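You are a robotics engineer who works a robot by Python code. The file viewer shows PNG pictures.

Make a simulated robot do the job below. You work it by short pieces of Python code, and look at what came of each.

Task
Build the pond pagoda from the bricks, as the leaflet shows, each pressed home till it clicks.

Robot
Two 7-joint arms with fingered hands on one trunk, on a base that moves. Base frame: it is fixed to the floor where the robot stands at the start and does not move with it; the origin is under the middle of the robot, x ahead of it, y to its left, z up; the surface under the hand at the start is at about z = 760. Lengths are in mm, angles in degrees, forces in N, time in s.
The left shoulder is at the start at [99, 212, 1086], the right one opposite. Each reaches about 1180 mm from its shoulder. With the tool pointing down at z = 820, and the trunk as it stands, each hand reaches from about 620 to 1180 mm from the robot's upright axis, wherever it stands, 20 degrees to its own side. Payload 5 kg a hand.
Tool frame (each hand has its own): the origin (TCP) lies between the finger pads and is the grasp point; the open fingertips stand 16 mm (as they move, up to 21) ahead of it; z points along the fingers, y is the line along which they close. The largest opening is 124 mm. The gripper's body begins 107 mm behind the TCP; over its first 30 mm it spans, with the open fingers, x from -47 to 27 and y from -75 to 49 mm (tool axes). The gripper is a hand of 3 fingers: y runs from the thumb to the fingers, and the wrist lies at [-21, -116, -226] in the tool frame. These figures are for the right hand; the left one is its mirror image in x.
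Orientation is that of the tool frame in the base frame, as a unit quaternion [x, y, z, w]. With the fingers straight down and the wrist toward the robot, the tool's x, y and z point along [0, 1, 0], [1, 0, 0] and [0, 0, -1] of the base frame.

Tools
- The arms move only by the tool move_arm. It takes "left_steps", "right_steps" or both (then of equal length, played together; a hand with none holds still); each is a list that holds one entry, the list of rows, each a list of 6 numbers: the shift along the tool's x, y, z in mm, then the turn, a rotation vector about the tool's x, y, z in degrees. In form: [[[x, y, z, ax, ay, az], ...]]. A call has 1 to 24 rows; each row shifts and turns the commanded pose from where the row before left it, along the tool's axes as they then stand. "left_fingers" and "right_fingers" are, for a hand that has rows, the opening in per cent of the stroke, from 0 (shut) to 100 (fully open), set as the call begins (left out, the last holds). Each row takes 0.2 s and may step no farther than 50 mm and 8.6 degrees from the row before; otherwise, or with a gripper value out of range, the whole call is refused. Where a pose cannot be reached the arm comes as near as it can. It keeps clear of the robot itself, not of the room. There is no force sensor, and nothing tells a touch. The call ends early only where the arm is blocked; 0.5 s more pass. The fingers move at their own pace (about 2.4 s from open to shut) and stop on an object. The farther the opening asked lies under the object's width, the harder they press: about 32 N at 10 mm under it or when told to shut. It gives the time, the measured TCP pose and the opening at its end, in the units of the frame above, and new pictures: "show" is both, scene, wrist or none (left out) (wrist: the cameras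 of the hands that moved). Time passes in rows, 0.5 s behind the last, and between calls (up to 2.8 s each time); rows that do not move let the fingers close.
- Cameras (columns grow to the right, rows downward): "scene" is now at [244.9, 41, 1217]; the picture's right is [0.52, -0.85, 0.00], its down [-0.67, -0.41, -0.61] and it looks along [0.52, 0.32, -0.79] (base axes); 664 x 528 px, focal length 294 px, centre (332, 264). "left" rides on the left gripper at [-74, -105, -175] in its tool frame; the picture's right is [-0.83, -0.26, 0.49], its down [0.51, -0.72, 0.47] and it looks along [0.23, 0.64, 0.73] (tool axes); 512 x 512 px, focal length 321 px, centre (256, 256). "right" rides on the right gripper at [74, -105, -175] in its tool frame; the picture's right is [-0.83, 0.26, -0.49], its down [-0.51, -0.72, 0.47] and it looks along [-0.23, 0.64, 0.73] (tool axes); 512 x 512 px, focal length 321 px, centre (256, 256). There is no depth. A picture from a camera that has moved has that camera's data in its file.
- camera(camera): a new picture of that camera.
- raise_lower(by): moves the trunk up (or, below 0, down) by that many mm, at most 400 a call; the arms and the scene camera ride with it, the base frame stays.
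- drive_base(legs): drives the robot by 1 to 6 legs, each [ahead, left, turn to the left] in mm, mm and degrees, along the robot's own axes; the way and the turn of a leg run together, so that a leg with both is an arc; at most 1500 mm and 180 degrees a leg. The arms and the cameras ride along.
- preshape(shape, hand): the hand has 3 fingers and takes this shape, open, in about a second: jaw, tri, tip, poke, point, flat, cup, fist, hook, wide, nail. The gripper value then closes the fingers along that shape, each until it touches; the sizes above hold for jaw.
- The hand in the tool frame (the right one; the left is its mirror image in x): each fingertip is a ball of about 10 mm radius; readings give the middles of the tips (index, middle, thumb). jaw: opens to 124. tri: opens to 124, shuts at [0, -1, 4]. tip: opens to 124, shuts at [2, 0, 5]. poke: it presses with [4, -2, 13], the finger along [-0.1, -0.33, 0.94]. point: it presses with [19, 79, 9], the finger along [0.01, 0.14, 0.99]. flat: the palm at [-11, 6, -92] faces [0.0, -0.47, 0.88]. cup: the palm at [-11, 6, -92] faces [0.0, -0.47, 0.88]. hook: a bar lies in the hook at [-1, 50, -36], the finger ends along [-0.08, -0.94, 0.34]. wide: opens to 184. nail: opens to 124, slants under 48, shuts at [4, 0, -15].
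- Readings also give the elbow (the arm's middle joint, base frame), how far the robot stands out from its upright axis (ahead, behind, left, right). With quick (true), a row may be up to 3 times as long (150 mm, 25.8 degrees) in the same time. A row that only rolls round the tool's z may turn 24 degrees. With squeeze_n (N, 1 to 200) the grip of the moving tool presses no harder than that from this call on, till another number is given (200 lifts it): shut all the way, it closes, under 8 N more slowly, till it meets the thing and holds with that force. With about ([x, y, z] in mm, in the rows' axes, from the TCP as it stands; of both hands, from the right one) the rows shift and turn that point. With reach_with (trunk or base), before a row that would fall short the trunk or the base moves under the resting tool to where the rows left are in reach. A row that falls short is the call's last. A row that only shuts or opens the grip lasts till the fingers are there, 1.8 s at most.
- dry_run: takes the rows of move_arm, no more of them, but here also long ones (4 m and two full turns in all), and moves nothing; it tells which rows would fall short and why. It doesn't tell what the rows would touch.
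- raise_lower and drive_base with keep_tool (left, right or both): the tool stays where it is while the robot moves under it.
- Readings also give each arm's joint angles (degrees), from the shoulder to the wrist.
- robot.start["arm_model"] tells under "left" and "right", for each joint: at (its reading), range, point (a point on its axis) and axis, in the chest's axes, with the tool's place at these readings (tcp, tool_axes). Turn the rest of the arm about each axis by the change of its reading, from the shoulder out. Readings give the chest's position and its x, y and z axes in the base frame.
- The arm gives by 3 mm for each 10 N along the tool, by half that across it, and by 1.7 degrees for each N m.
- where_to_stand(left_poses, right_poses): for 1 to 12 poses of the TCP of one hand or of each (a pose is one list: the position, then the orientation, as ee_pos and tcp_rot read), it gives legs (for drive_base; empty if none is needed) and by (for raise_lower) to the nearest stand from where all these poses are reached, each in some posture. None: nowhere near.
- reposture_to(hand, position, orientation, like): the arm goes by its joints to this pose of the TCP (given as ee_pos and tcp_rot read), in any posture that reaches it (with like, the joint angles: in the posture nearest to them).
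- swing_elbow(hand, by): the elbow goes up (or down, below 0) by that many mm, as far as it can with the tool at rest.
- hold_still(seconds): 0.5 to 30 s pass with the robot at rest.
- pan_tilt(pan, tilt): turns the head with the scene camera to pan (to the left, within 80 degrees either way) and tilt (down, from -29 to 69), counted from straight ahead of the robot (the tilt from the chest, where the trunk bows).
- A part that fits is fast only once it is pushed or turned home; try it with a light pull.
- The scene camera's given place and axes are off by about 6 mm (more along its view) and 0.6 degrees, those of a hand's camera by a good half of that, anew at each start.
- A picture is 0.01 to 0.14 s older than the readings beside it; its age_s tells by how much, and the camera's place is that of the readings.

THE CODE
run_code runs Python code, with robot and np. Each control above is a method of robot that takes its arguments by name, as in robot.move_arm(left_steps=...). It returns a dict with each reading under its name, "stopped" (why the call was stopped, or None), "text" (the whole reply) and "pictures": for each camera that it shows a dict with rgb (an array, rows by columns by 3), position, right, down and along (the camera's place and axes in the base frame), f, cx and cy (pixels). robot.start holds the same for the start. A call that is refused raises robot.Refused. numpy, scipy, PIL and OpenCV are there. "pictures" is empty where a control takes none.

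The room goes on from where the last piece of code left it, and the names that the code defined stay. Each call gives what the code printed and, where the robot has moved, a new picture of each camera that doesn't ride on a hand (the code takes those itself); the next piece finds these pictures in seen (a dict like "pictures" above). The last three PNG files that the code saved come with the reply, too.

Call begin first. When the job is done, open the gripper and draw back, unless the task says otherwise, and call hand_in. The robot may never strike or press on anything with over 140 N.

Request:
begin()

```text
The code runs in /workdir/runs/start0.
t: 0.0
left_ee_pos: [576.3, 586.0, 1033.6]
left_tcp_rot: [0.707, 0.707, 0.001, 0.0]
left_width: 123.7
left_shape: jaw
left_fingertips: [[-9.2, 71.1, 4.2], [16.2, 71.0, 4.8], [-0.1, -71.7, 0.9]]
left_joint angles: [38.1, 73.3, 36.1, 113.7, 77.4, -95.3, 13.3]
left_elbow: [129.8, 675.6, 971.8]
right_ee_pos: [689.0, -38.3, 1010.5]
right_tcp_rot: [0.707, 0.707, 0.0, 0.0]
right_width: 123.7
right_shape: jaw
right_fingertips: [[9.1, 71.4, 4.1], [-15.6, 71.5, 5.0], [0.5, -71.8, 1.9]]
right_joint angles: [109.7, 29.2, -50.2, 120.5, 51.5, -115.2, 65.8]
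right_elbow: [518.2, -423.0, 983.9]
trunk travel left (down, up): [-275.0, 288.0]
robot x, y, heading: [1.4, 1.0, 0.1]
stands out: [784.0, 297.0, 756.0, 512.0]
chest position: [83.1, 0.8, 1098.4]
chest axes: [[0.8074, 0.0, -0.59], [0.0, 1.0, 0.0], [0.59, 0.0, 0.8074]]
head pan, tilt: [31.5, 52.1]
at 0 s; pictures: scene
```

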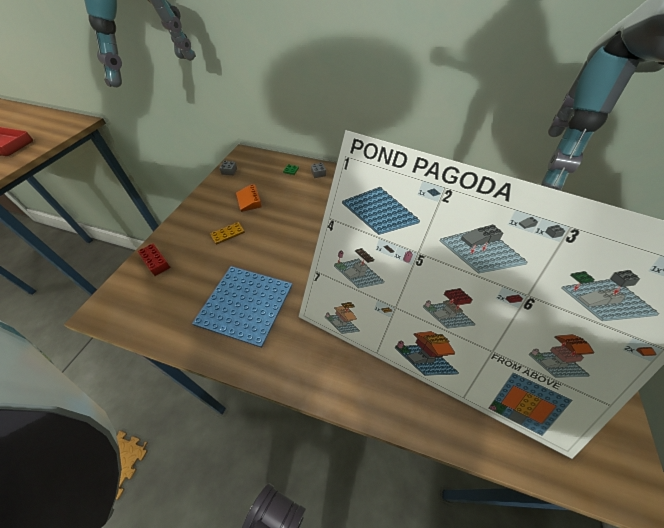

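```python
import numpy as np, json
from PIL import Image
print(robot.start.keys())
print(robot.start['text'])
print(json.dumps(robot.start['arm_model'],default=lambda o: o.tolist() if hasattr(o,'tolist') else str(o)))
p=robot.start['pictures']
for k,v in p.items():
    print(k,{a:b for a,b in v.items() if a!='rgb'})
for c in ['left','right']:
    r=robot.camera(camera=c)
    pic=r['pictures'][c]
    print({a:b for a,b in pic.items() if a!='rgb'})
    Image.fromarray(pic['rgb']).resize((1024,1024),Image.LANCZOS).save(f'{c}.png')
Image.fromarray(p['scene']['rgb']).resize((1328,1056),Image.LANCZOS).save('scene.png')
```

```text
dict_keys(['stopped', 'text', 't', 'left_ee_pos', 'left_tcp_rot', 'left_width', 'left_shape', 'left_fingertips', 'left_joint angles', 'left_elbow', 'right_ee_pos', 'right_tcp_rot', 'right_width', 'right_shape', 'right_fingertips', 'right_joint angles', 'right_elbow', 'trunk travel left (down, up)', 'robot x, y, heading', 'stands out', 'chest position', 'chest axes', 'head pan, tilt', 'pictures', 'arm_model'])
t: 0.0
left_ee_pos: [576.3, 586.0, 1033.6]
left_tcp_rot: [0.707, 0.707, 0.001, 0.0]
left_width: 123.7
left_shape: jaw
left_fingertips: [[-9.2, 71.1, 4.2], [16.2, 71.0, 4.8], [-0.1, -71.7, 0.9]]
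left_joint angles: [38.1, 73.3, 36.1, 113.7, 77.4, -95.3, 13.3]
left_elbow: [129.8, 675.6, 971.8]
right_ee_pos: [689.0, -38.3, 1010.5]
right_tcp_rot: [0.707, 0.707, 0.0, 0.0]
right_width: 123.7
right_shape: jaw
right_fingertips: [[9.1, 71.4, 4.1], [-15.6, 71.5, 5.0], [0.5, -71.8, 1.9]]
right_joint angles: [109.7, 29.2, -50.2, 120.5, 51.5, -115.2, 65.8]
right_elbow: [518.2, -423.0, 983.9]
trunk travel left (down, up): [-275.0, 288.0]
robot x, y, heading: [1.4, 1.0, 0.1]
stands out: [784.0, 297.0, 756.0, 512.0]
chest position: [83.1, 0.8, 1098.4]
chest axes: [[0.8074, 0.0, -0.59], [0.0, 1.0, 0.0], [0.59, 0.0, 0.8074]]
head pan, tilt: [31.5, 52.1]
{"left": {"at": [38.15, 73.27, 36.05, 113.69, 77.42, -95.31, 13.34], "range": [[-66.0, 170.0], [-23.0, 147.0], [-147.0, 147.0], [2.0, 144.0], [-164.0, 164.0], [-115.0, 115.0], [-172.0, 172.0]], "point": [[20.0, 127.9, 0.0], [20.0, 211.7, 0.0], [45.5, 349.2, -32.5], [115.4, 676.0, -74.4], [152.5, 677.4, 66.5], [210.2, 608.5, 353.1], [262.8, 608.5, 337.1]], "axis": [[0.0, -1.0, 0.0], [0.7864, 0.0, 0.6177], [-0.1778, -0.9577, 0.2264], [0.9411, -0.2327, -0.2454], [-0.192, 0.2297, -0.9541], [-0.0668, -0.973, -0.2208], [-0.9571, -0.0001, 0.2897]], "slides": [false, false, false, false, false, false, false], "tcp": [436.7, 587.1, 239.3], "tool_axes": [[-0.0001, 1.0, 0.0], [0.8074, 0.0001, 0.5901], [0.5901, 0.0, -0.8074]]}, "right": {"at": [109.7, 29.17, -50.24, 120.55, 51.48, -115.16, 65.84], "range": [[-66.0, 170.0], [-23.0, 147.0], [-147.0, 147.0], [2.0, 144.0], [-164.0, 164.0], [-115.0, 115.0], [-172.0, 172.0]], "point": [[20.0, -128.0, 0.0], [20.0, -211.7, 0.0], [138.0, -281.7, 42.2], [418.2, -420.8, 166.9], [403.8, -306.9, 256.8], [313.8, -58.9, 400.3], [366.5, -58.9, 384.4]], "axis": [[0.0, -1.0, 0.0], [0.337, 0.0, -0.9415], [0.8221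, -0.4874, 0.2943], [-0.5526, -0.5584, 0.6187], [-0.2997, 0.8258, 0.4777], [0.2644, -0.4092, 0.8733], [0.9571, 0.0, -0.2898]], "slides": [false, false, false, false, false, false, false], "tcp": [540.4, -37.6, 286.5], "tool_axes": [[0.0, 1.0, 0.0], [0.8074, 0.0, 0.59], [0.59, 0.0, -0.8074]]}}
scene {'position': array([ 244.9,   41. , 1217. ]), 'right': array([ 0.5219, -0.853 ,  0.    ]), 'down': array([-0.6731, -0.4119, -0.6142]), 'along': array([ 0.5239,  0.3206, -0.7892]), 'f': 293.5, 'cx': 332.0, 'cy': 264.0, 'age_s': 0.088}
right {'position': array([ 583.4,   35.7, 1186.4]), 'right': array([ 0.2626, -0.8296,  0.4928]), 'down': array([-0.7213, -0.508 , -0.4708]), 'along': array([ 0.6409, -0.2318, -0.7317]), 'f': 320.6, 'cx': 256.0, 'cy': 256.0, 'age_s': 0.095}
left {'position': array([ 471.1,  514. , 1209.6]), 'right': array([-0.2615, -0.8303, -0.4921]), 'down': array([-0.7217,  0.5067, -0.4716]), 'along': array([ 0.641 ,  0.2318, -0.7317]), 'f': 320.6, 'cx': 256.0, 'cy': 256.0, 'age_s': 0.084}
{'position': array([ 471.1,  514. , 1209.6]), 'right': array([-0.2615, -0.8303, -0.4921]), 'down': array([-0.7217,  0.5067, -0.4716]), 'along': array([ 0.641 ,  0.2318, -0.7317]), 'f': 320.6, 'cx': 256.0, 'cy': 256.0, 'age_s': 0.084}
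{'position': array([ 583.4,   35.7, 1186.4]), 'right': array([ 0.2626, -0.8296,  0.4928]), 'down': array([-0.7213, -0.508 , -0.4708]), 'along': array([ 0.6409, -0.2318, -0.7317]), 'f': 320.6, 'cx': 256.0, 'cy': 256.0, 'age_s': 0.095}
at 0 s; pictures: left.png, right.png, scene.png
```

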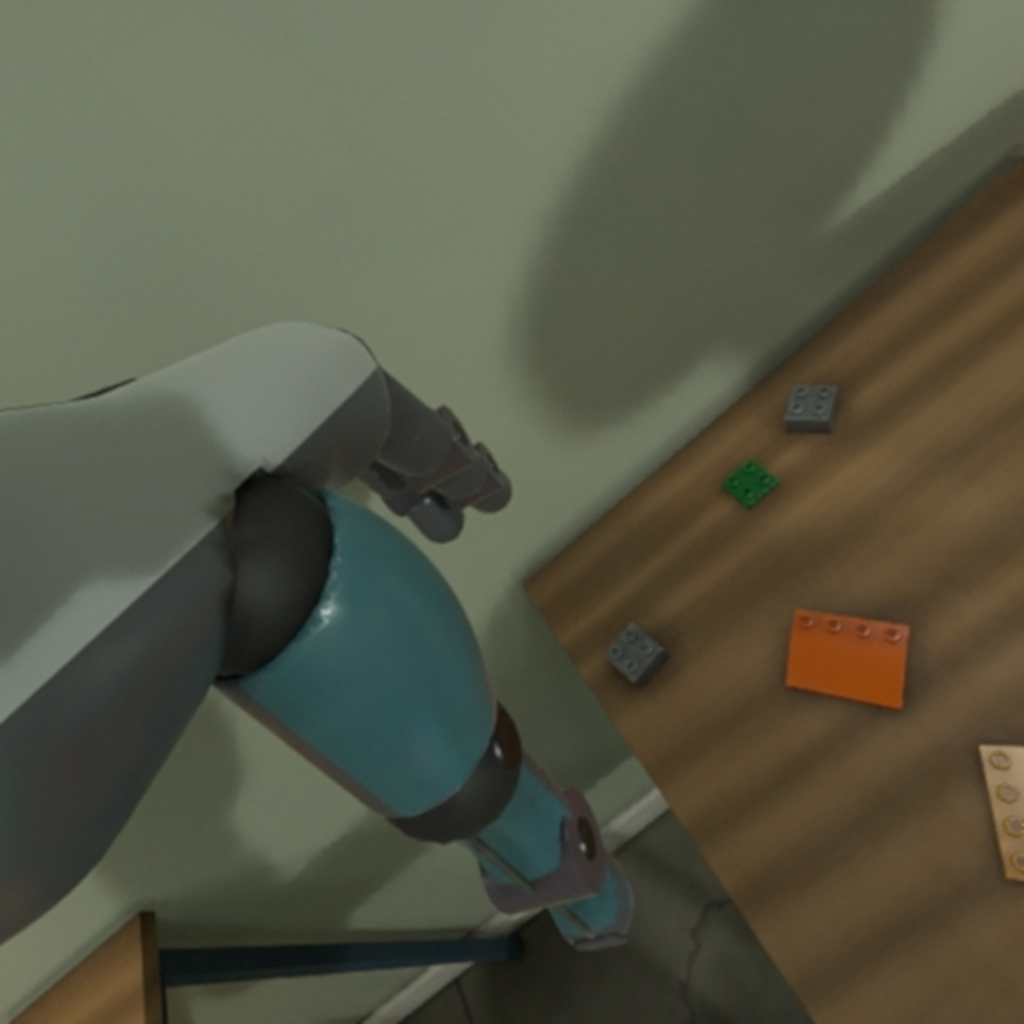

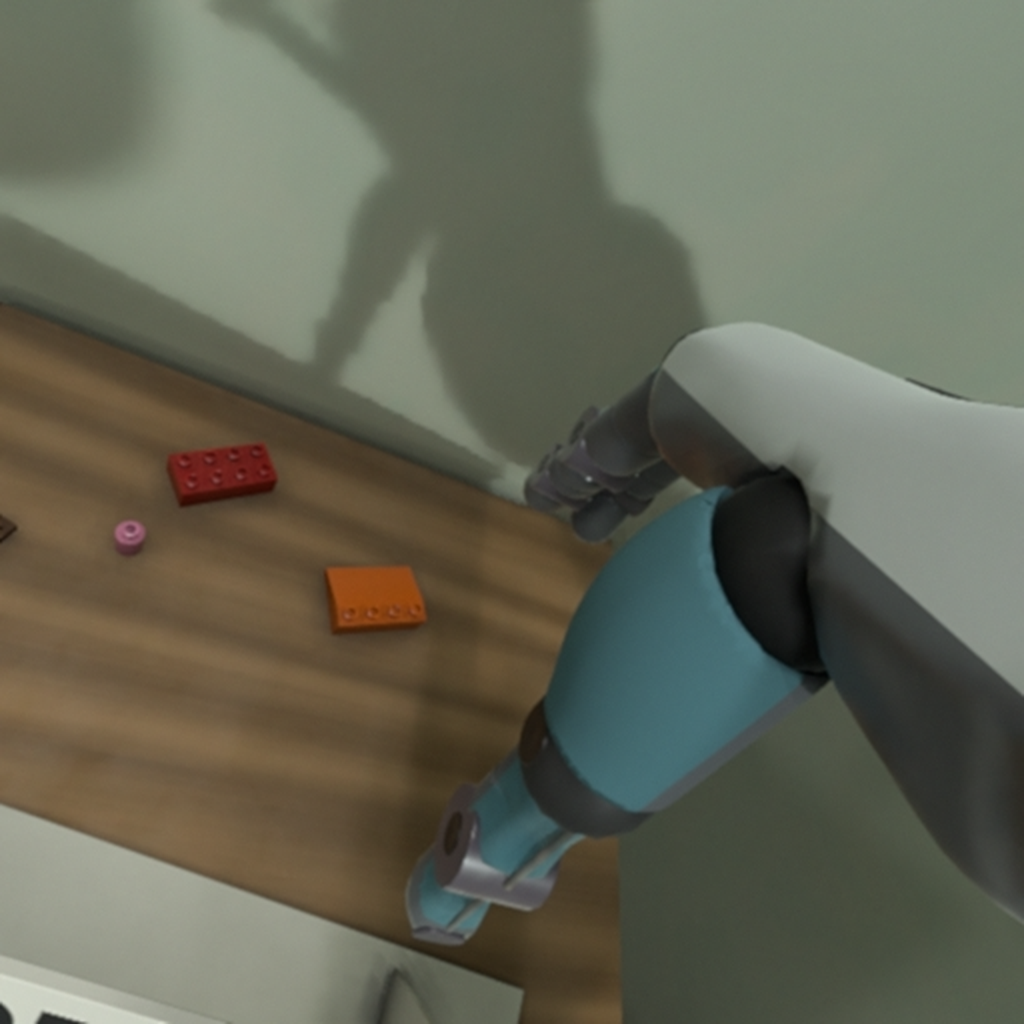

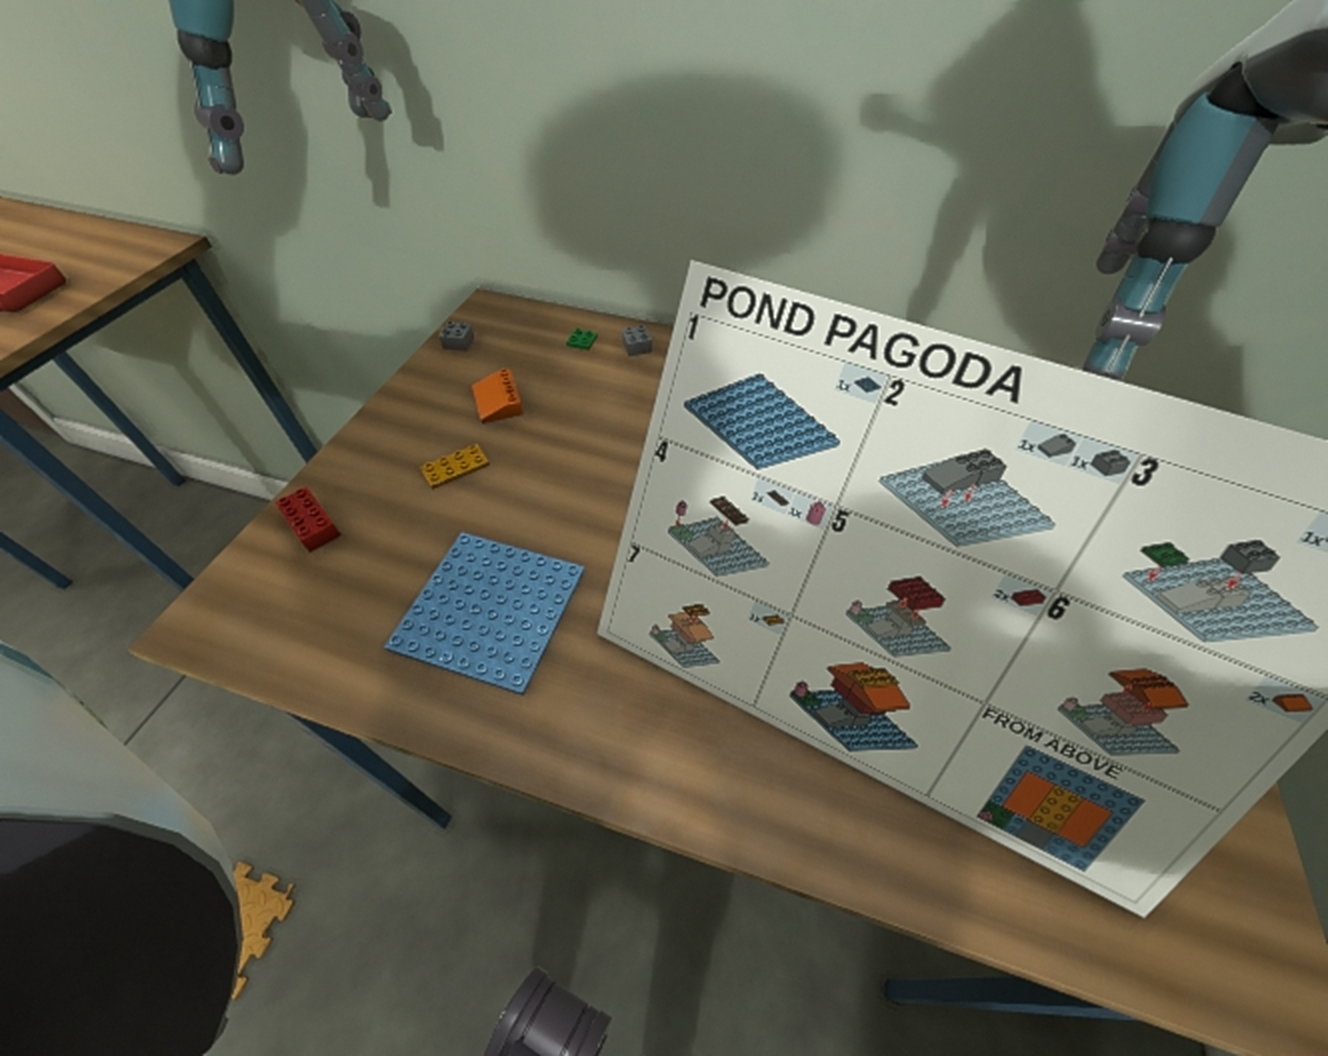

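```python
import cv2
from scipy.spatial.transform import Rotation as Rot
from PIL import ImageDraw
np.set_printoptions(precision=2,suppress=True,linewidth=150)
def ray(pic,u,v):
    d=np.array(pic['along'])+np.array(pic['right'])*(u-pic['cx'])/pic['f']+np.array(pic['down'])*(v-pic['cy'])/pic['f']
    return np.array(pic['position'],float),d/np.linalg.norm(d)
def onz(pic,u,v,z):
    o,d=ray(pic,u,v); return o+d*(z-o[2])/d[2]
def proj(pic,P):
    P=np.atleast_2d(np.array(P,float))-pic['position']
    z=P@pic['along']
    return np.stack([pic['cx']+pic['f']*(P@pic['right'])/z,pic['cy']+pic['f']*(P@pic['down'])/z],-1)
def save(pic,name,s=2,box=None):
    im=Image.fromarray(pic['rgb'] if isinstance(pic,dict) else pic)
    if box is not None: im=im.crop(box)
    im.resize((int(im.width*s),int(im.height*s)),Image.LANCZOS).save(name)
S0=robot.start['pictures']['scene']
for n,(u,v) in dict(tabNL=(130,652),tabFL=(479,288),tabN=(1328,1050),pl1=(461,533),pl2=(584,566),pl3=(524,692),pl4=(385,647),leafBL=(598,633),leafBR=(1146,916),red=(308,520),yel=(454,466),org=(497,398),g1=(456,338),gr=(581,338),g2=(637,343)).items():
    print(n,onz(S0,u/2,v/2,760))
R0=robot.start['pictures']['right'];L0=robot.start['pictures']['left']
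for n,(u,v) in dict(red=(222,478),pink=(130,540),org=(376,605),brown=(0,530),tabedge=(0,303),t2=(620,840),t3=(620,1020),foot1=(0,803),foot2=(523,990)).items():
    print('R',n,onz(R0,u/2,v/2,760))
for n,(u,v) in dict(g1=(638,658),gr=(750,485),g2=(812,412),org=(848,660),corner=(525,585)).items():
    print('L',n,onz(L0,u/2,v/2,760))
save(S0,'leaf.png',4,(290,120,664,470))
```

```text
tabNL [198.62 543.07 760.  ]
tabFL [783.89 684.65 760.  ]
tabN [ 421.38 -304.84  760.  ]
pl1 [439.15 393.1  760.  ]
pl2 [470.49 267.13 760.  ]
pl3 [345.44 235.52 760.  ]
pl4 [314.62 362.36 760.  ]
leafBL [420.17 215.26 760.  ]
leafBR [ 438.97 -208.34  760.  ]
red [371.64 534.7  760.  ]
yel [502.5  463.26 760.  ]
org [611.86 498.92 760.  ]
g1 [675.92 626.33 760.  ]
gr [761.95 485.72 760.  ]
g2 [791.21 416.69 760.  ]
R red [840.44 113.83 760.  ]
R pink [768.07 133.65 760.  ]
R org [809.96 -25.36 760.  ]
R brown [737.33 191.66 760.  ]
R tabedge [875.78 297.32 760.  ]
R t2 [ 734.95 -266.96  760.  ]
R t3 [ 630.84 -287.33  760.  ]
R foot1 [616.48  99.42 760.  ]
R foot2 [ 626.15 -212.28  760.  ]
L g1 [675.43 602.41 760.  ]
L gr [759.77 464.88 760.  ]
L g2 [790.54 394.72 760.  ]
L org [609.2  478.66 760.  ]
L corner [784.   668.12 760.  ]
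at 0 s; pictures: leaf.png
```

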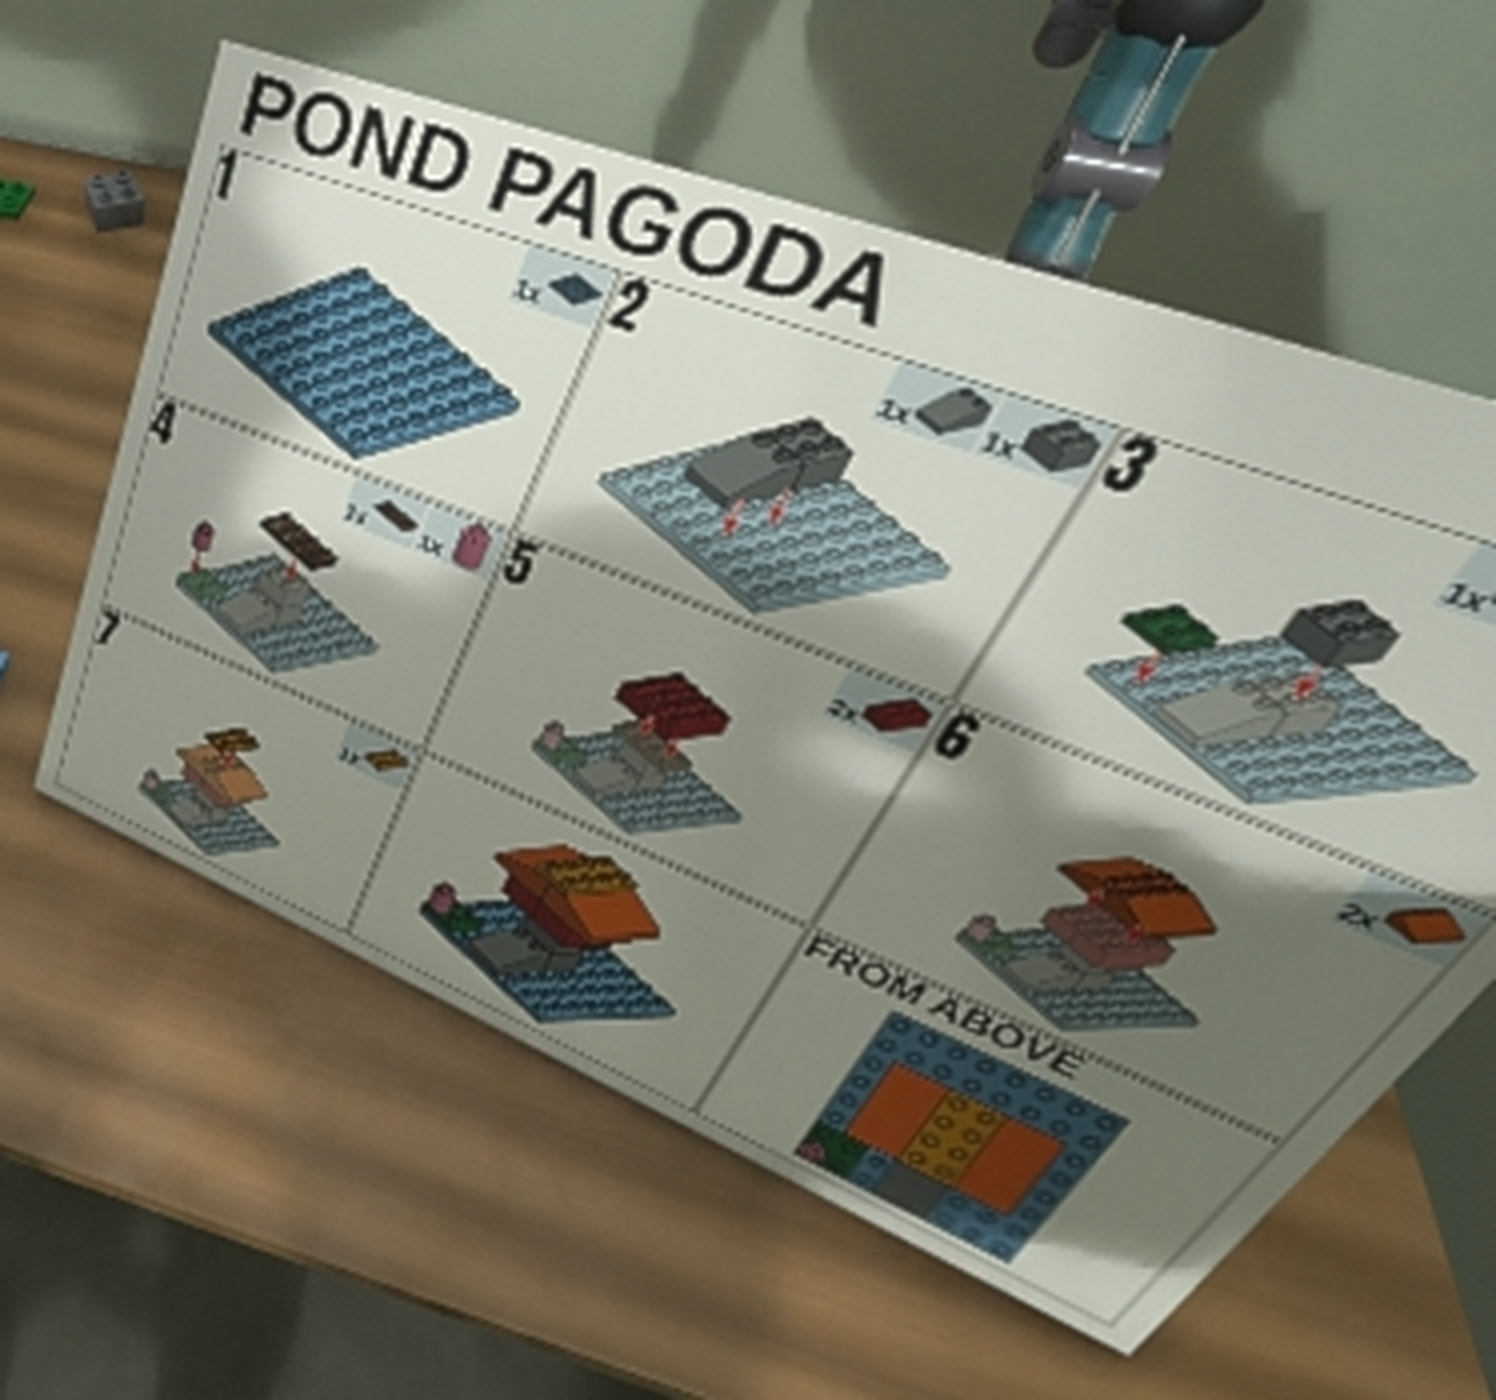

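```python
r=robot.pan_tilt(pan=-5,tilt=50); print(r['text']); SA=r['pictures']['scene']; save(SA,'a.png',2)
r=robot.pan_tilt(pan=70,tilt=55); SB=r['pictures']['scene']; save(SB,'b.png',1.5)
r=robot.pan_tilt(pan=-70,tilt=55); SC=r['pictures']['scene']; save(SC,'c.png',1.5)
```

```text
t: 1.4
left_ee_pos: [576.3, 586.1, 1033.6]
left_tcp_rot: [0.707, 0.707, 0.001, 0.0]
left_width: 123.7
left_shape: jaw
left_fingertips: [[-9.2, 71.1, 4.2], [16.2, 71.0, 4.8], [-0.1, -71.7, 0.9]]
left_joint angles: [38.1, 73.3, 36.1, 113.7, 77.4, -95.3, 13.3]
left_elbow: [129.8, 675.6, 971.8]
right_ee_pos: [689.0, -38.3, 1010.5]
right_tcp_rot: [0.707, 0.707, 0.0, 0.0]
right_width: 123.6
right_shape: jaw
right_fingertips: [[9.1, 71.4, 4.1], [-15.6, 71.5, 5.0], [0.5, -71.8, 1.9]]
right_joint angles: [109.7, 29.2, -50.2, 120.5, 51.5, -115.2, 65.8]
right_elbow: [518.2, -423.0, 983.9]
trunk travel left (down, up): [-275.0, 288.0]
robot x, y, heading: [1.4, 1.0, 0.1]
stands out: [784.0, 297.0, 756.0, 512.0]
chest position: [83.1, 0.8, 1098.4]
chest axes: [[0.8074, 0.0, -0.59], [0.0, 1.0, 0.0], [0.59, 0.0, 0.8074]]
head pan, tilt: [-4.9, 49.9]
at 6 s; pictures: scene, a.png, b.png, c.png
```

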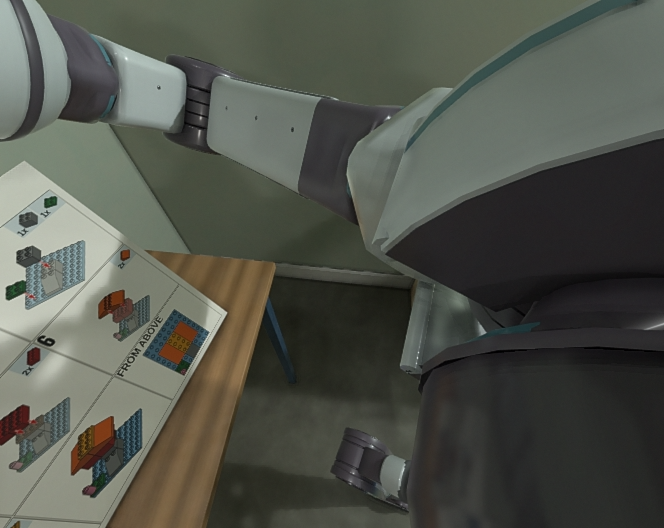

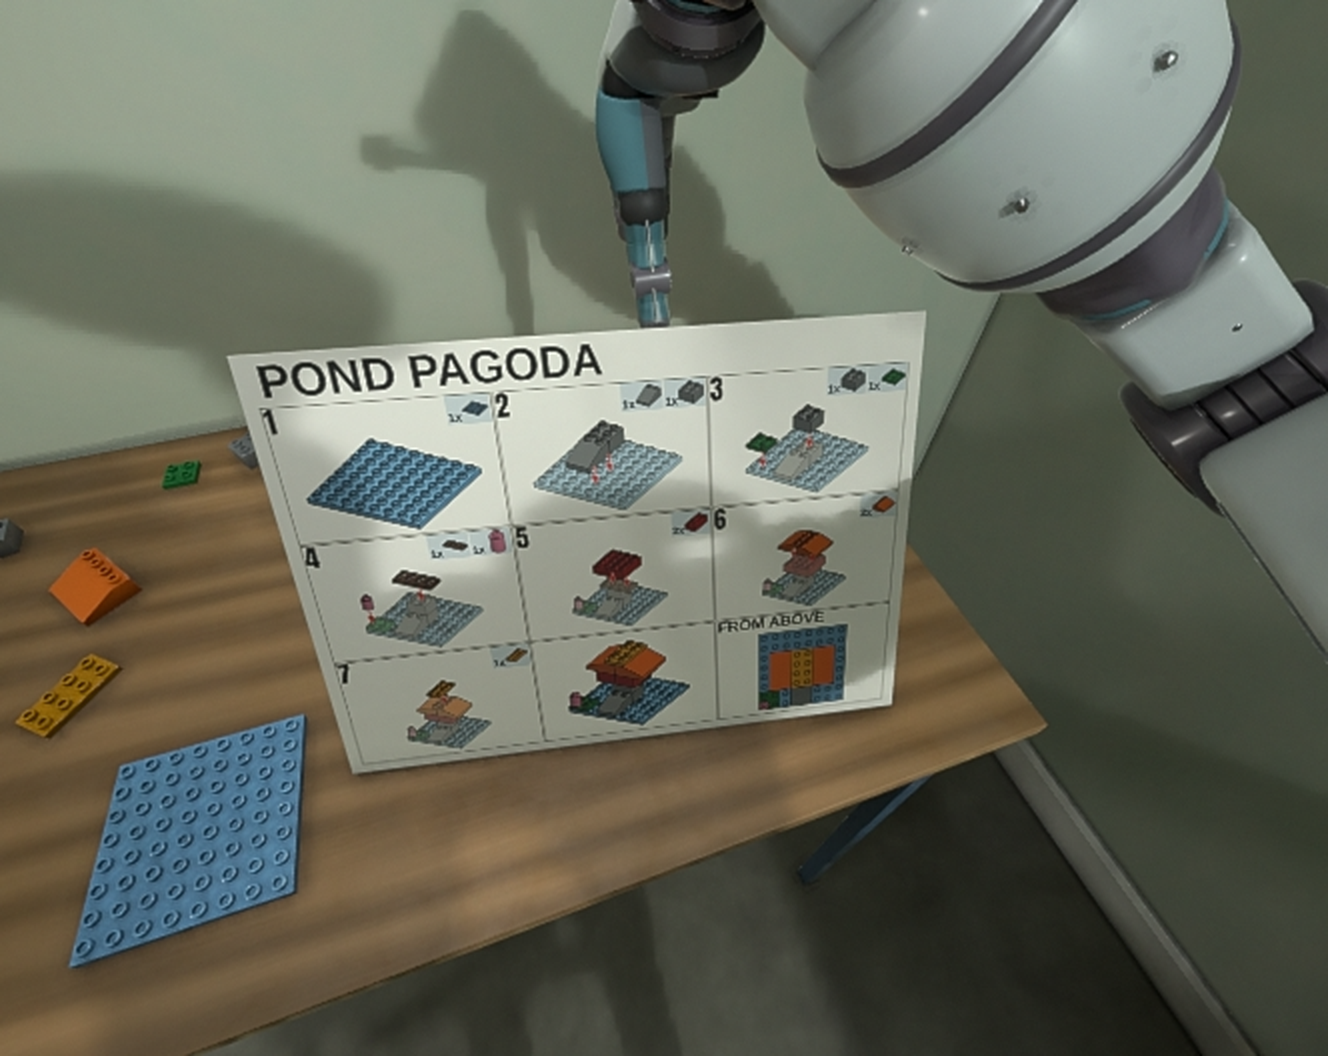

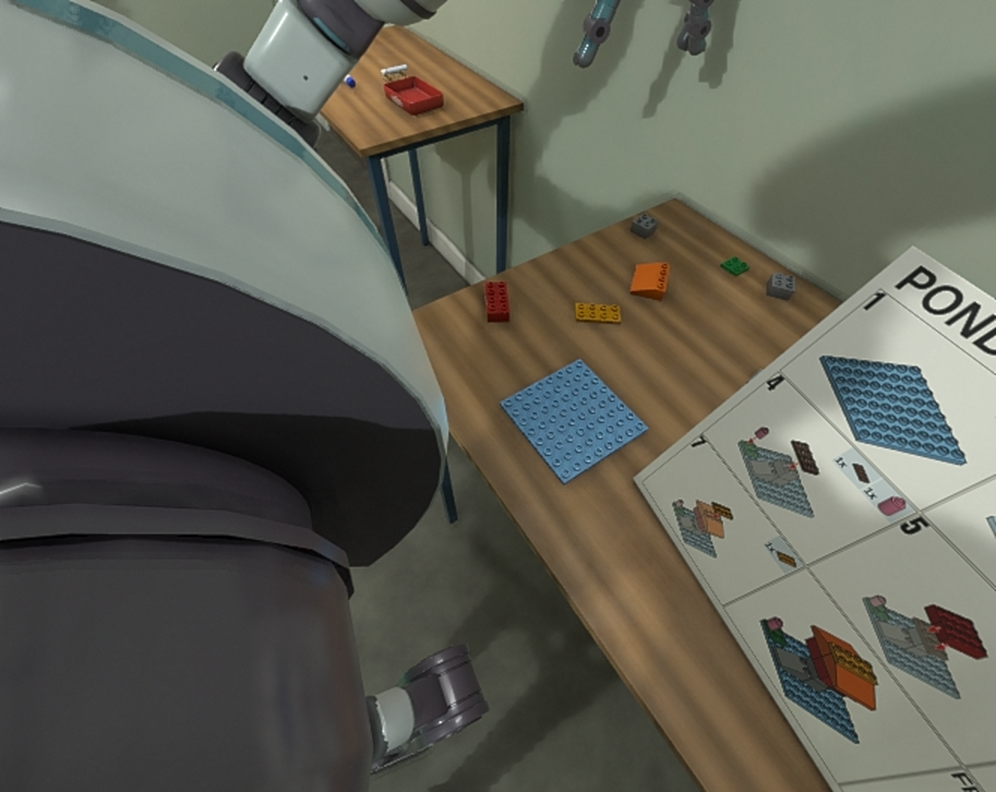

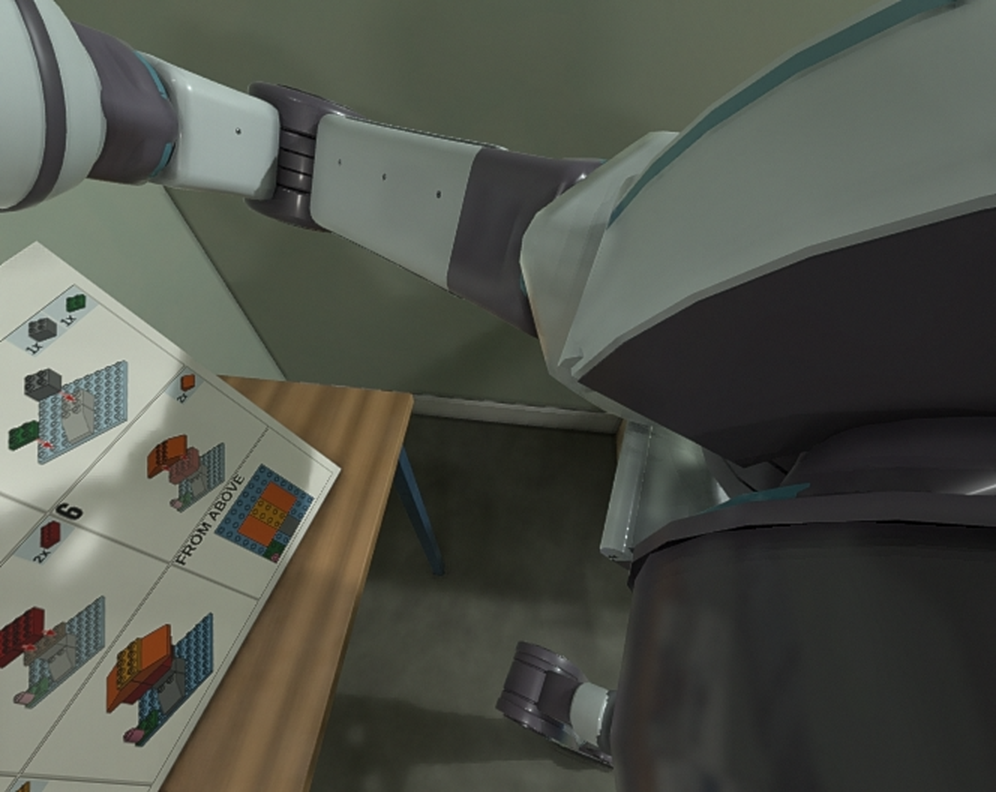

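```python
from scipy.optimize import least_squares
obs=np.array([[227,355],[925,311],[891,705],[353,773]])/2.
def leafcorners(p):
    x,y,yaw,lean,W,H=p
    u=np.array([np.sin(yaw),-np.cos(yaw),0]); n=np.array([np.cos(yaw),np.sin(yaw),0])
    v=n*np.sin(lean)+np.array([0,0,1])*np.cos(lean)
    o=np.array([x,y,764])
    return np.array([o+v*H,o+v*H+u*W,o+u*W,o])
f=lambda p:(proj(SA,leafcorners(p))-obs).ravel()
s=least_squares(f,[420,215,0,0.3,420,297]);print(s.x,np.degrees(s.x[2:4]),s.fun);LC=leafcorners(s.x);print(LC)
def rectify(pic,C,W=1680,H=1188,off=(0,0)):
    src=proj(pic,C).astype(np.float32)-0.5
    M=cv2.getPerspectiveTransform(np.float32([[0,0],[W,0],[W,H],[0,H]]),src)
    return cv2.warpPerspective(pic['rgb'],M,(W,H),flags=cv2.INTER_LANCZOS4|cv2.WARP_INVERSE_MAP)
Image.fromarray(rectify(SA,LC)).save('a.png')
print(SA['position'],SB['position'],SC['position'])
```

```text
[421.96 213.96   0.04   0.53 421.07 301.29] [ 2.13 30.16] [-0.01  0.68 -0.12 -0.73  0.16  0.58  0.01 -0.55]
[[ 573.21  219.58 1024.51]
 [ 588.85 -201.2  1024.51]
 [ 437.6  -206.82  764.  ]
 [ 421.96  213.96  764.  ]]
[ 258.4   -6.9 1220.1] [ 203.7   71.  1213.2] [ 203.7  -70.9 1213.1]
at 6 s; pictures: a.png
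```

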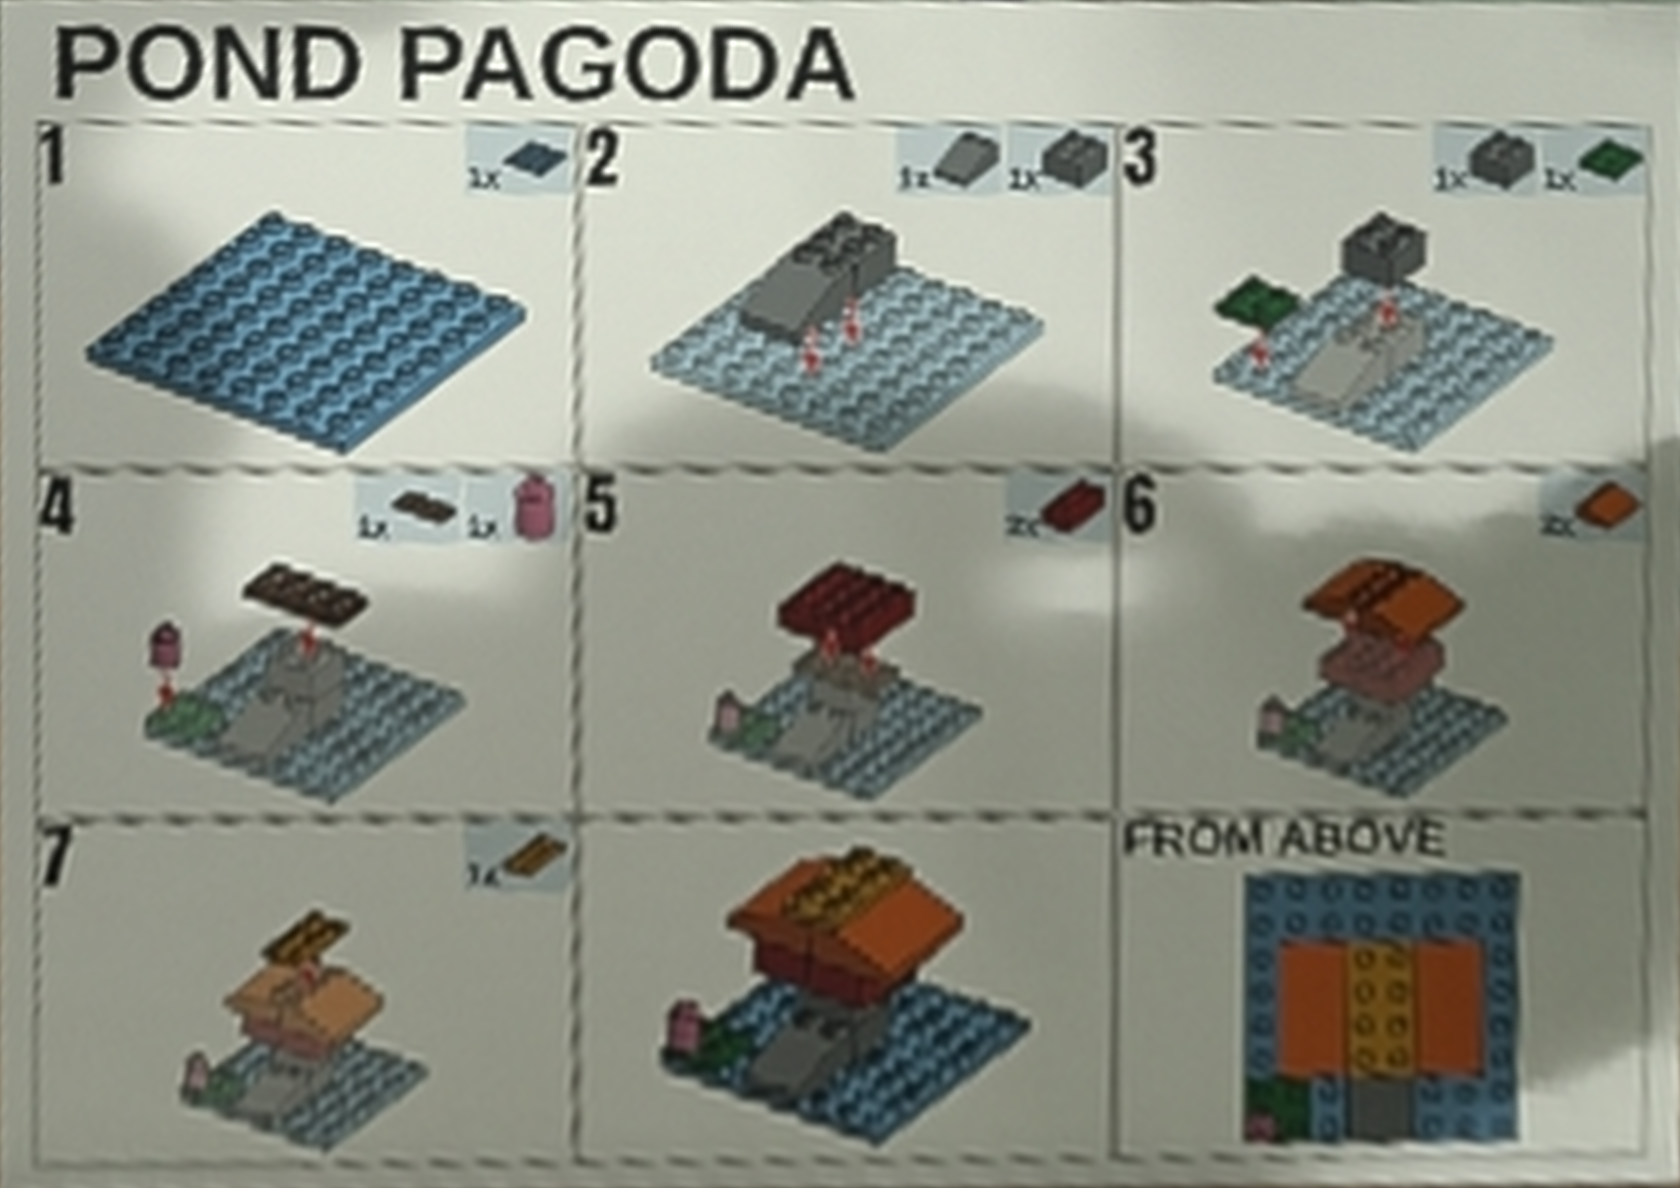

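```python
import time
AM=robot.start['arm_model']
state={'r':robot.start}
def upd(r):
    if 'left_ee_pos' in r: state['r']=r
    if r.get('stopped'): print('STOPPED:',r['stopped'])
    return r
def pose(h,r=None):
    r=r or state['r']
    return np.array(r[h+'_ee_pos'],float),Rot.from_quat(r[h+'_tcp_rot']).as_matrix()
def chest(r=None):
    r=r or state['r']
    return np.array(r['chest position'],float),np.array(r['chest axes'],float).T
def fk(h,q,ch=None):
    m=AM[h]; cp,cR=ch or chest()
    R=np.eye(3);t=np.zeros(3);pts=[];axs=[]
    for i in range(7):
        a=np.array(m['axis'][i]);a=a/np.linalg.norm(a);p=np.array(m['point'][i])
        pts.append(cp+cR@(R@p+t));axs.append(cR@R@a)
        Ri=Rot.from_rotvec(a*np.radians(q[i]-m['at'][i])).as_matrix()
        t=R@(p-Ri@p)+t;R=R@Ri
    P=cp+cR@(R@np.array(m['tcp'])+t);RR=cR@R@np.array(m['tool_axes']).T
    return P,RR,np.array(pts),np.array(axs)
for h in ['left','right']:
    P,RR,pts,axs=fk(h,state['r'][h+'_joint angles']);print(h,P,'\n',pts)
def Rdown(yaw):
    c,s=np.cos(np.radians(yaw)),np.sin(np.radians(yaw))
    return np.array([[-s,c,0],[c,s,0],[0,0,-1.]]).T
print(Rdown(0))
r=upd(robot.pan_tilt(pan=80,tilt=25)); SB2=r['pictures']['scene']; save(SB2,'b.png',1.5)
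r=upd(robot.pan_tilt(pan=-80,tilt=25)); SC2=r['pictures']['scene']; save(SC2,'c.png',1.5)
for n,(u,v) in dict(a=(522,105),b=(365,152),c=(388,28)).items(): print(n,onz(SB,u/1.5,v/1.5,760))
for n,(u,v) in dict(leg1=(502,275),wheel=(470,680),tleg=(452,520)).items(): print(n,onz(SB,u/1.5,v/1.5,0))
for n,(u,v) in dict(wall1=(415,415),wall2=(615,432),leg=(438,573),wheel=(520,680)).items(): print(n,onz(SC,u/1.5,v/1.5,0))
print(onz(SC,413/1.5,396/1.5,762))
```

```text
left [ 576.81  588.09 1034.16] 
 [[  99.25  128.7  1086.6 ]
 [  99.25  212.5  1086.6 ]
 [ 100.62  350.02 1045.39]
 [ 132.25  676.87  970.48]
 [ 245.33  678.23 1062.36]
 [ 461.02  609.23 1259.67]
 [ 494.06  609.28 1215.73]]
right [ 688.75  -37.45 1011.02] 
 [[  99.25 -127.2  1086.6 ]
 [  99.25 -210.9  1086.6 ]
 [ 219.38 -280.97 1051.06]
 [ 519.12 -420.24  986.47]
 [ 560.7  -306.44 1067.6 ]
 [ 573.07  -58.54 1236.69]
 [ 606.21  -58.59 1192.73]]
[[-0.  1.  0.]
 [ 1.  0.  0.]
 [ 0.  0. -1.]]
a [ 651.35 1135.53  760.  ]
b [ 265.4  1041.04  760.  ]
c [ 466.61 1772.44  760.  ]
leg1 [ 722.17 1445.88    0.  ]
wheel [159.13 138.19   0.  ]
tleg [228.03 515.69   0.  ]
wall1 [ 723.27 -704.4     0.  ]
wall2 [  97.06 -864.62    0.  ]
leg [ 448.27 -281.72   -0.  ]
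wheel [ 171.47 -131.29    0.  ]
[ 411.76 -331.02  762.  ]
at 12 s; pictures: scene, b.png, c.png
```

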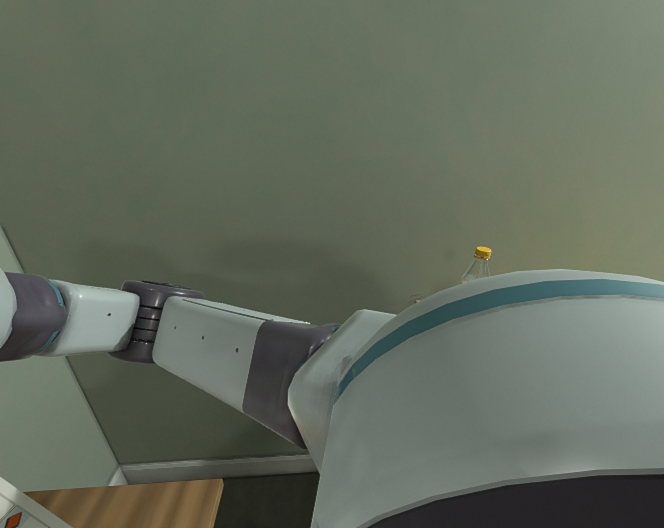

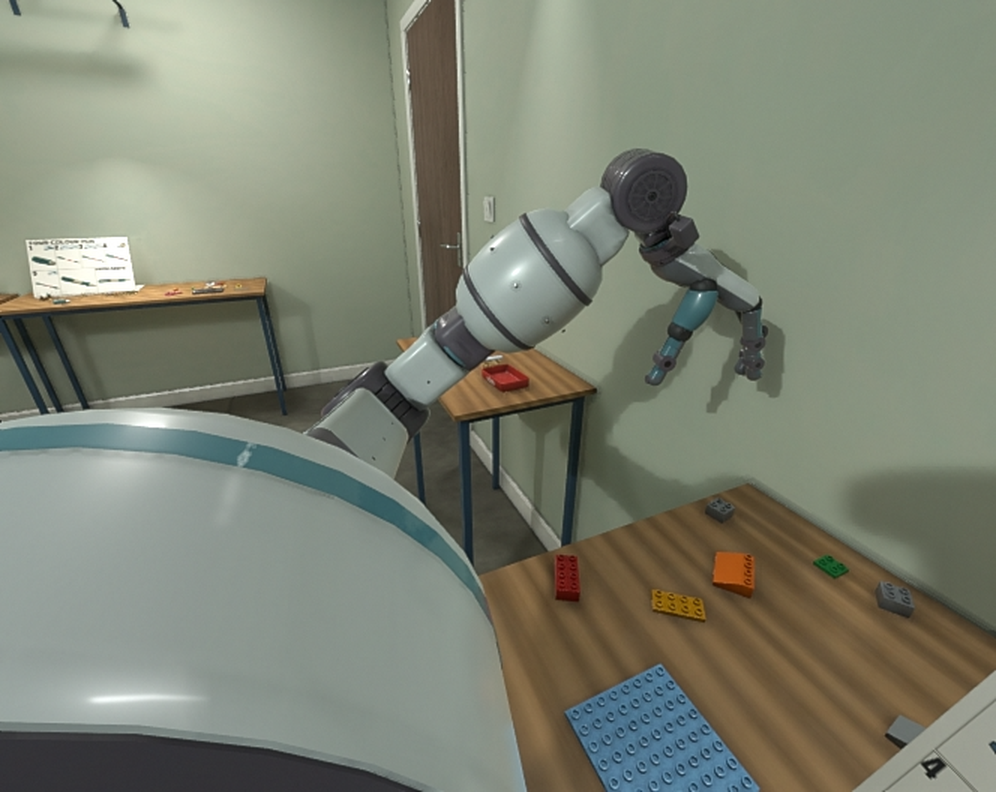

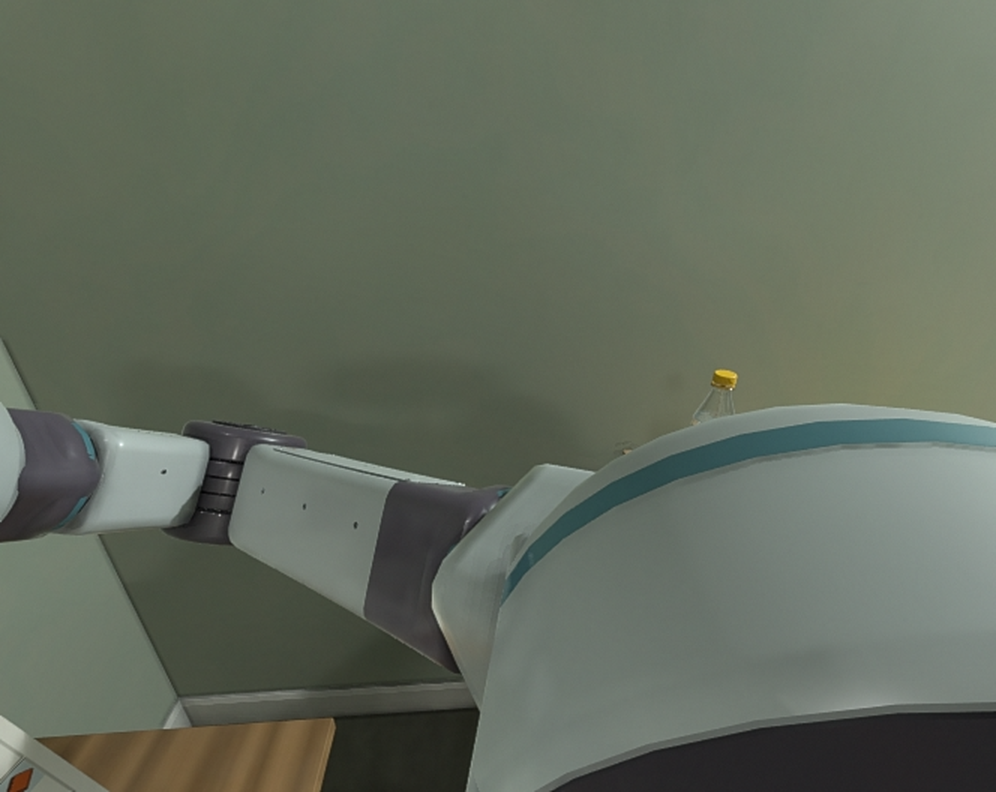

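```python
r=upd(robot.raise_lower(by=140)); print(r['text'])
r=upd(robot.raise_lower(by=140)); print(r['text'])
r=upd(robot.pan_tilt(pan=30,tilt=55)); S1=r['pictures']['scene']; save(S1,'a.png',2)
print({a:b for a,b in S1.items() if a!='rgb'})
R1=robot.camera(camera='right')['pictures']['right']; save(R1,'b.png',2)
L1=robot.camera(camera='left')['pictures']['left']; save(L1,'c.png',2)
```

```text
t: 13.8
left_ee_pos: [577.3, 587.2, 1173.2]
left_tcp_rot: [0.707, 0.707, -0.001, -0.002]
left_width: 123.7
left_shape: jaw
left_fingertips: [[-9.2, 71.1, 4.2], [16.2, 71.0, 4.8], [-0.1, -71.7, 0.9]]
left_joint angles: [37.3, 75.8, 28.0, 110.9, 77.9, -93.4, 13.8]
left_elbow: [122.3, 680.1, 1121.4]
right_ee_pos: [689.5, -37.9, 1150.0]
right_tcp_rot: [0.708, 0.707, -0.002, 0.0]
right_width: 123.6
right_shape: jaw
right_fingertips: [[9.1, 71.4, 4.1], [-15.6, 71.5, 5.0], [0.5, -71.8, 1.9]]
right_joint angles: [101.8, 27.4, -48.4, 116.9, 49.5, -115.3, 62.1]
right_elbow: [501.4, -409.8, 1110.8]
trunk travel left (down, up): [-415.0, 148.0]
robot x, y, heading: [1.5, 1.0, 0.1]
stands out: [785.0, 266.0, 760.0, 499.0]
chest position: [59.6, 0.4, 1226.9]
chest axes: [[0.8758, -0.0001, -0.4826], [0.0, 1.0, -0.0002], [0.4826, 0.0001, 0.8758]]
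head pan, tilt: [-79.9, 25.0]
t: 16.1
left_ee_pos: [578.8, 587.1, 1310.6]
left_tcp_rot: [0.708, 0.707, -0.001, -0.001]
left_width: 123.9
left_shape: jaw
left_fingertips: [[-9.2, 71.1, 4.2], [15.7, 71.6, 5.5], [-0.1, -71.7, 0.9]]
left_joint angles: [39.0, 77.2, 0.8, 104.1, 76.2, -87.3, 13.6]
left_elbow: [96.2, 677.7, 1299.5]
right_ee_pos: [688.9, -37.8, 1288.5]
right_tcp_rot: [0.707, 0.707, 0.0, 0.0]
right_width: 123.6
right_shape: jaw
right_fingertips: [[9.1, 71.4, 4.1], [-15.6, 71.5, 5.0], [0.5, -71.8, 1.9]]
right_joint angles: [77.2, 22.7, -43.5, 108.2, 40.4, -112.8, 51.9]
right_elbow: [441.5, -372.3, 1228.9]
trunk travel left (down, up): [-555.0, 8.0]
robot x, y, heading: [1.3, 1.0, 0.1]
stands out: [786.0, 260.0, 759.0, 462.0]
chest position: [-7.0, 0.1, 1375.0]
chest axes: [[0.988, -0.0001, -0.1547], [0.0001, 1.0, -0.0003], [0.1547, 0.0003, 0.988]]
head pan, tilt: [-79.9, 25.0]
{'position': array([ 104.1,   37.6, 1525.1]), 'right': array([ 0.5 , -0.87,  0.  ]), 'down': array([-0.71, -0.41, -0.57]), 'along': array([ 0.5 ,  0.29, -0.82]), 'f': 293.5, 'cx': 332.0, 'cy': 264.0, 'age_s': 0.092}
at 18 s; pictures: scene, a.png, b.png, c.png
```

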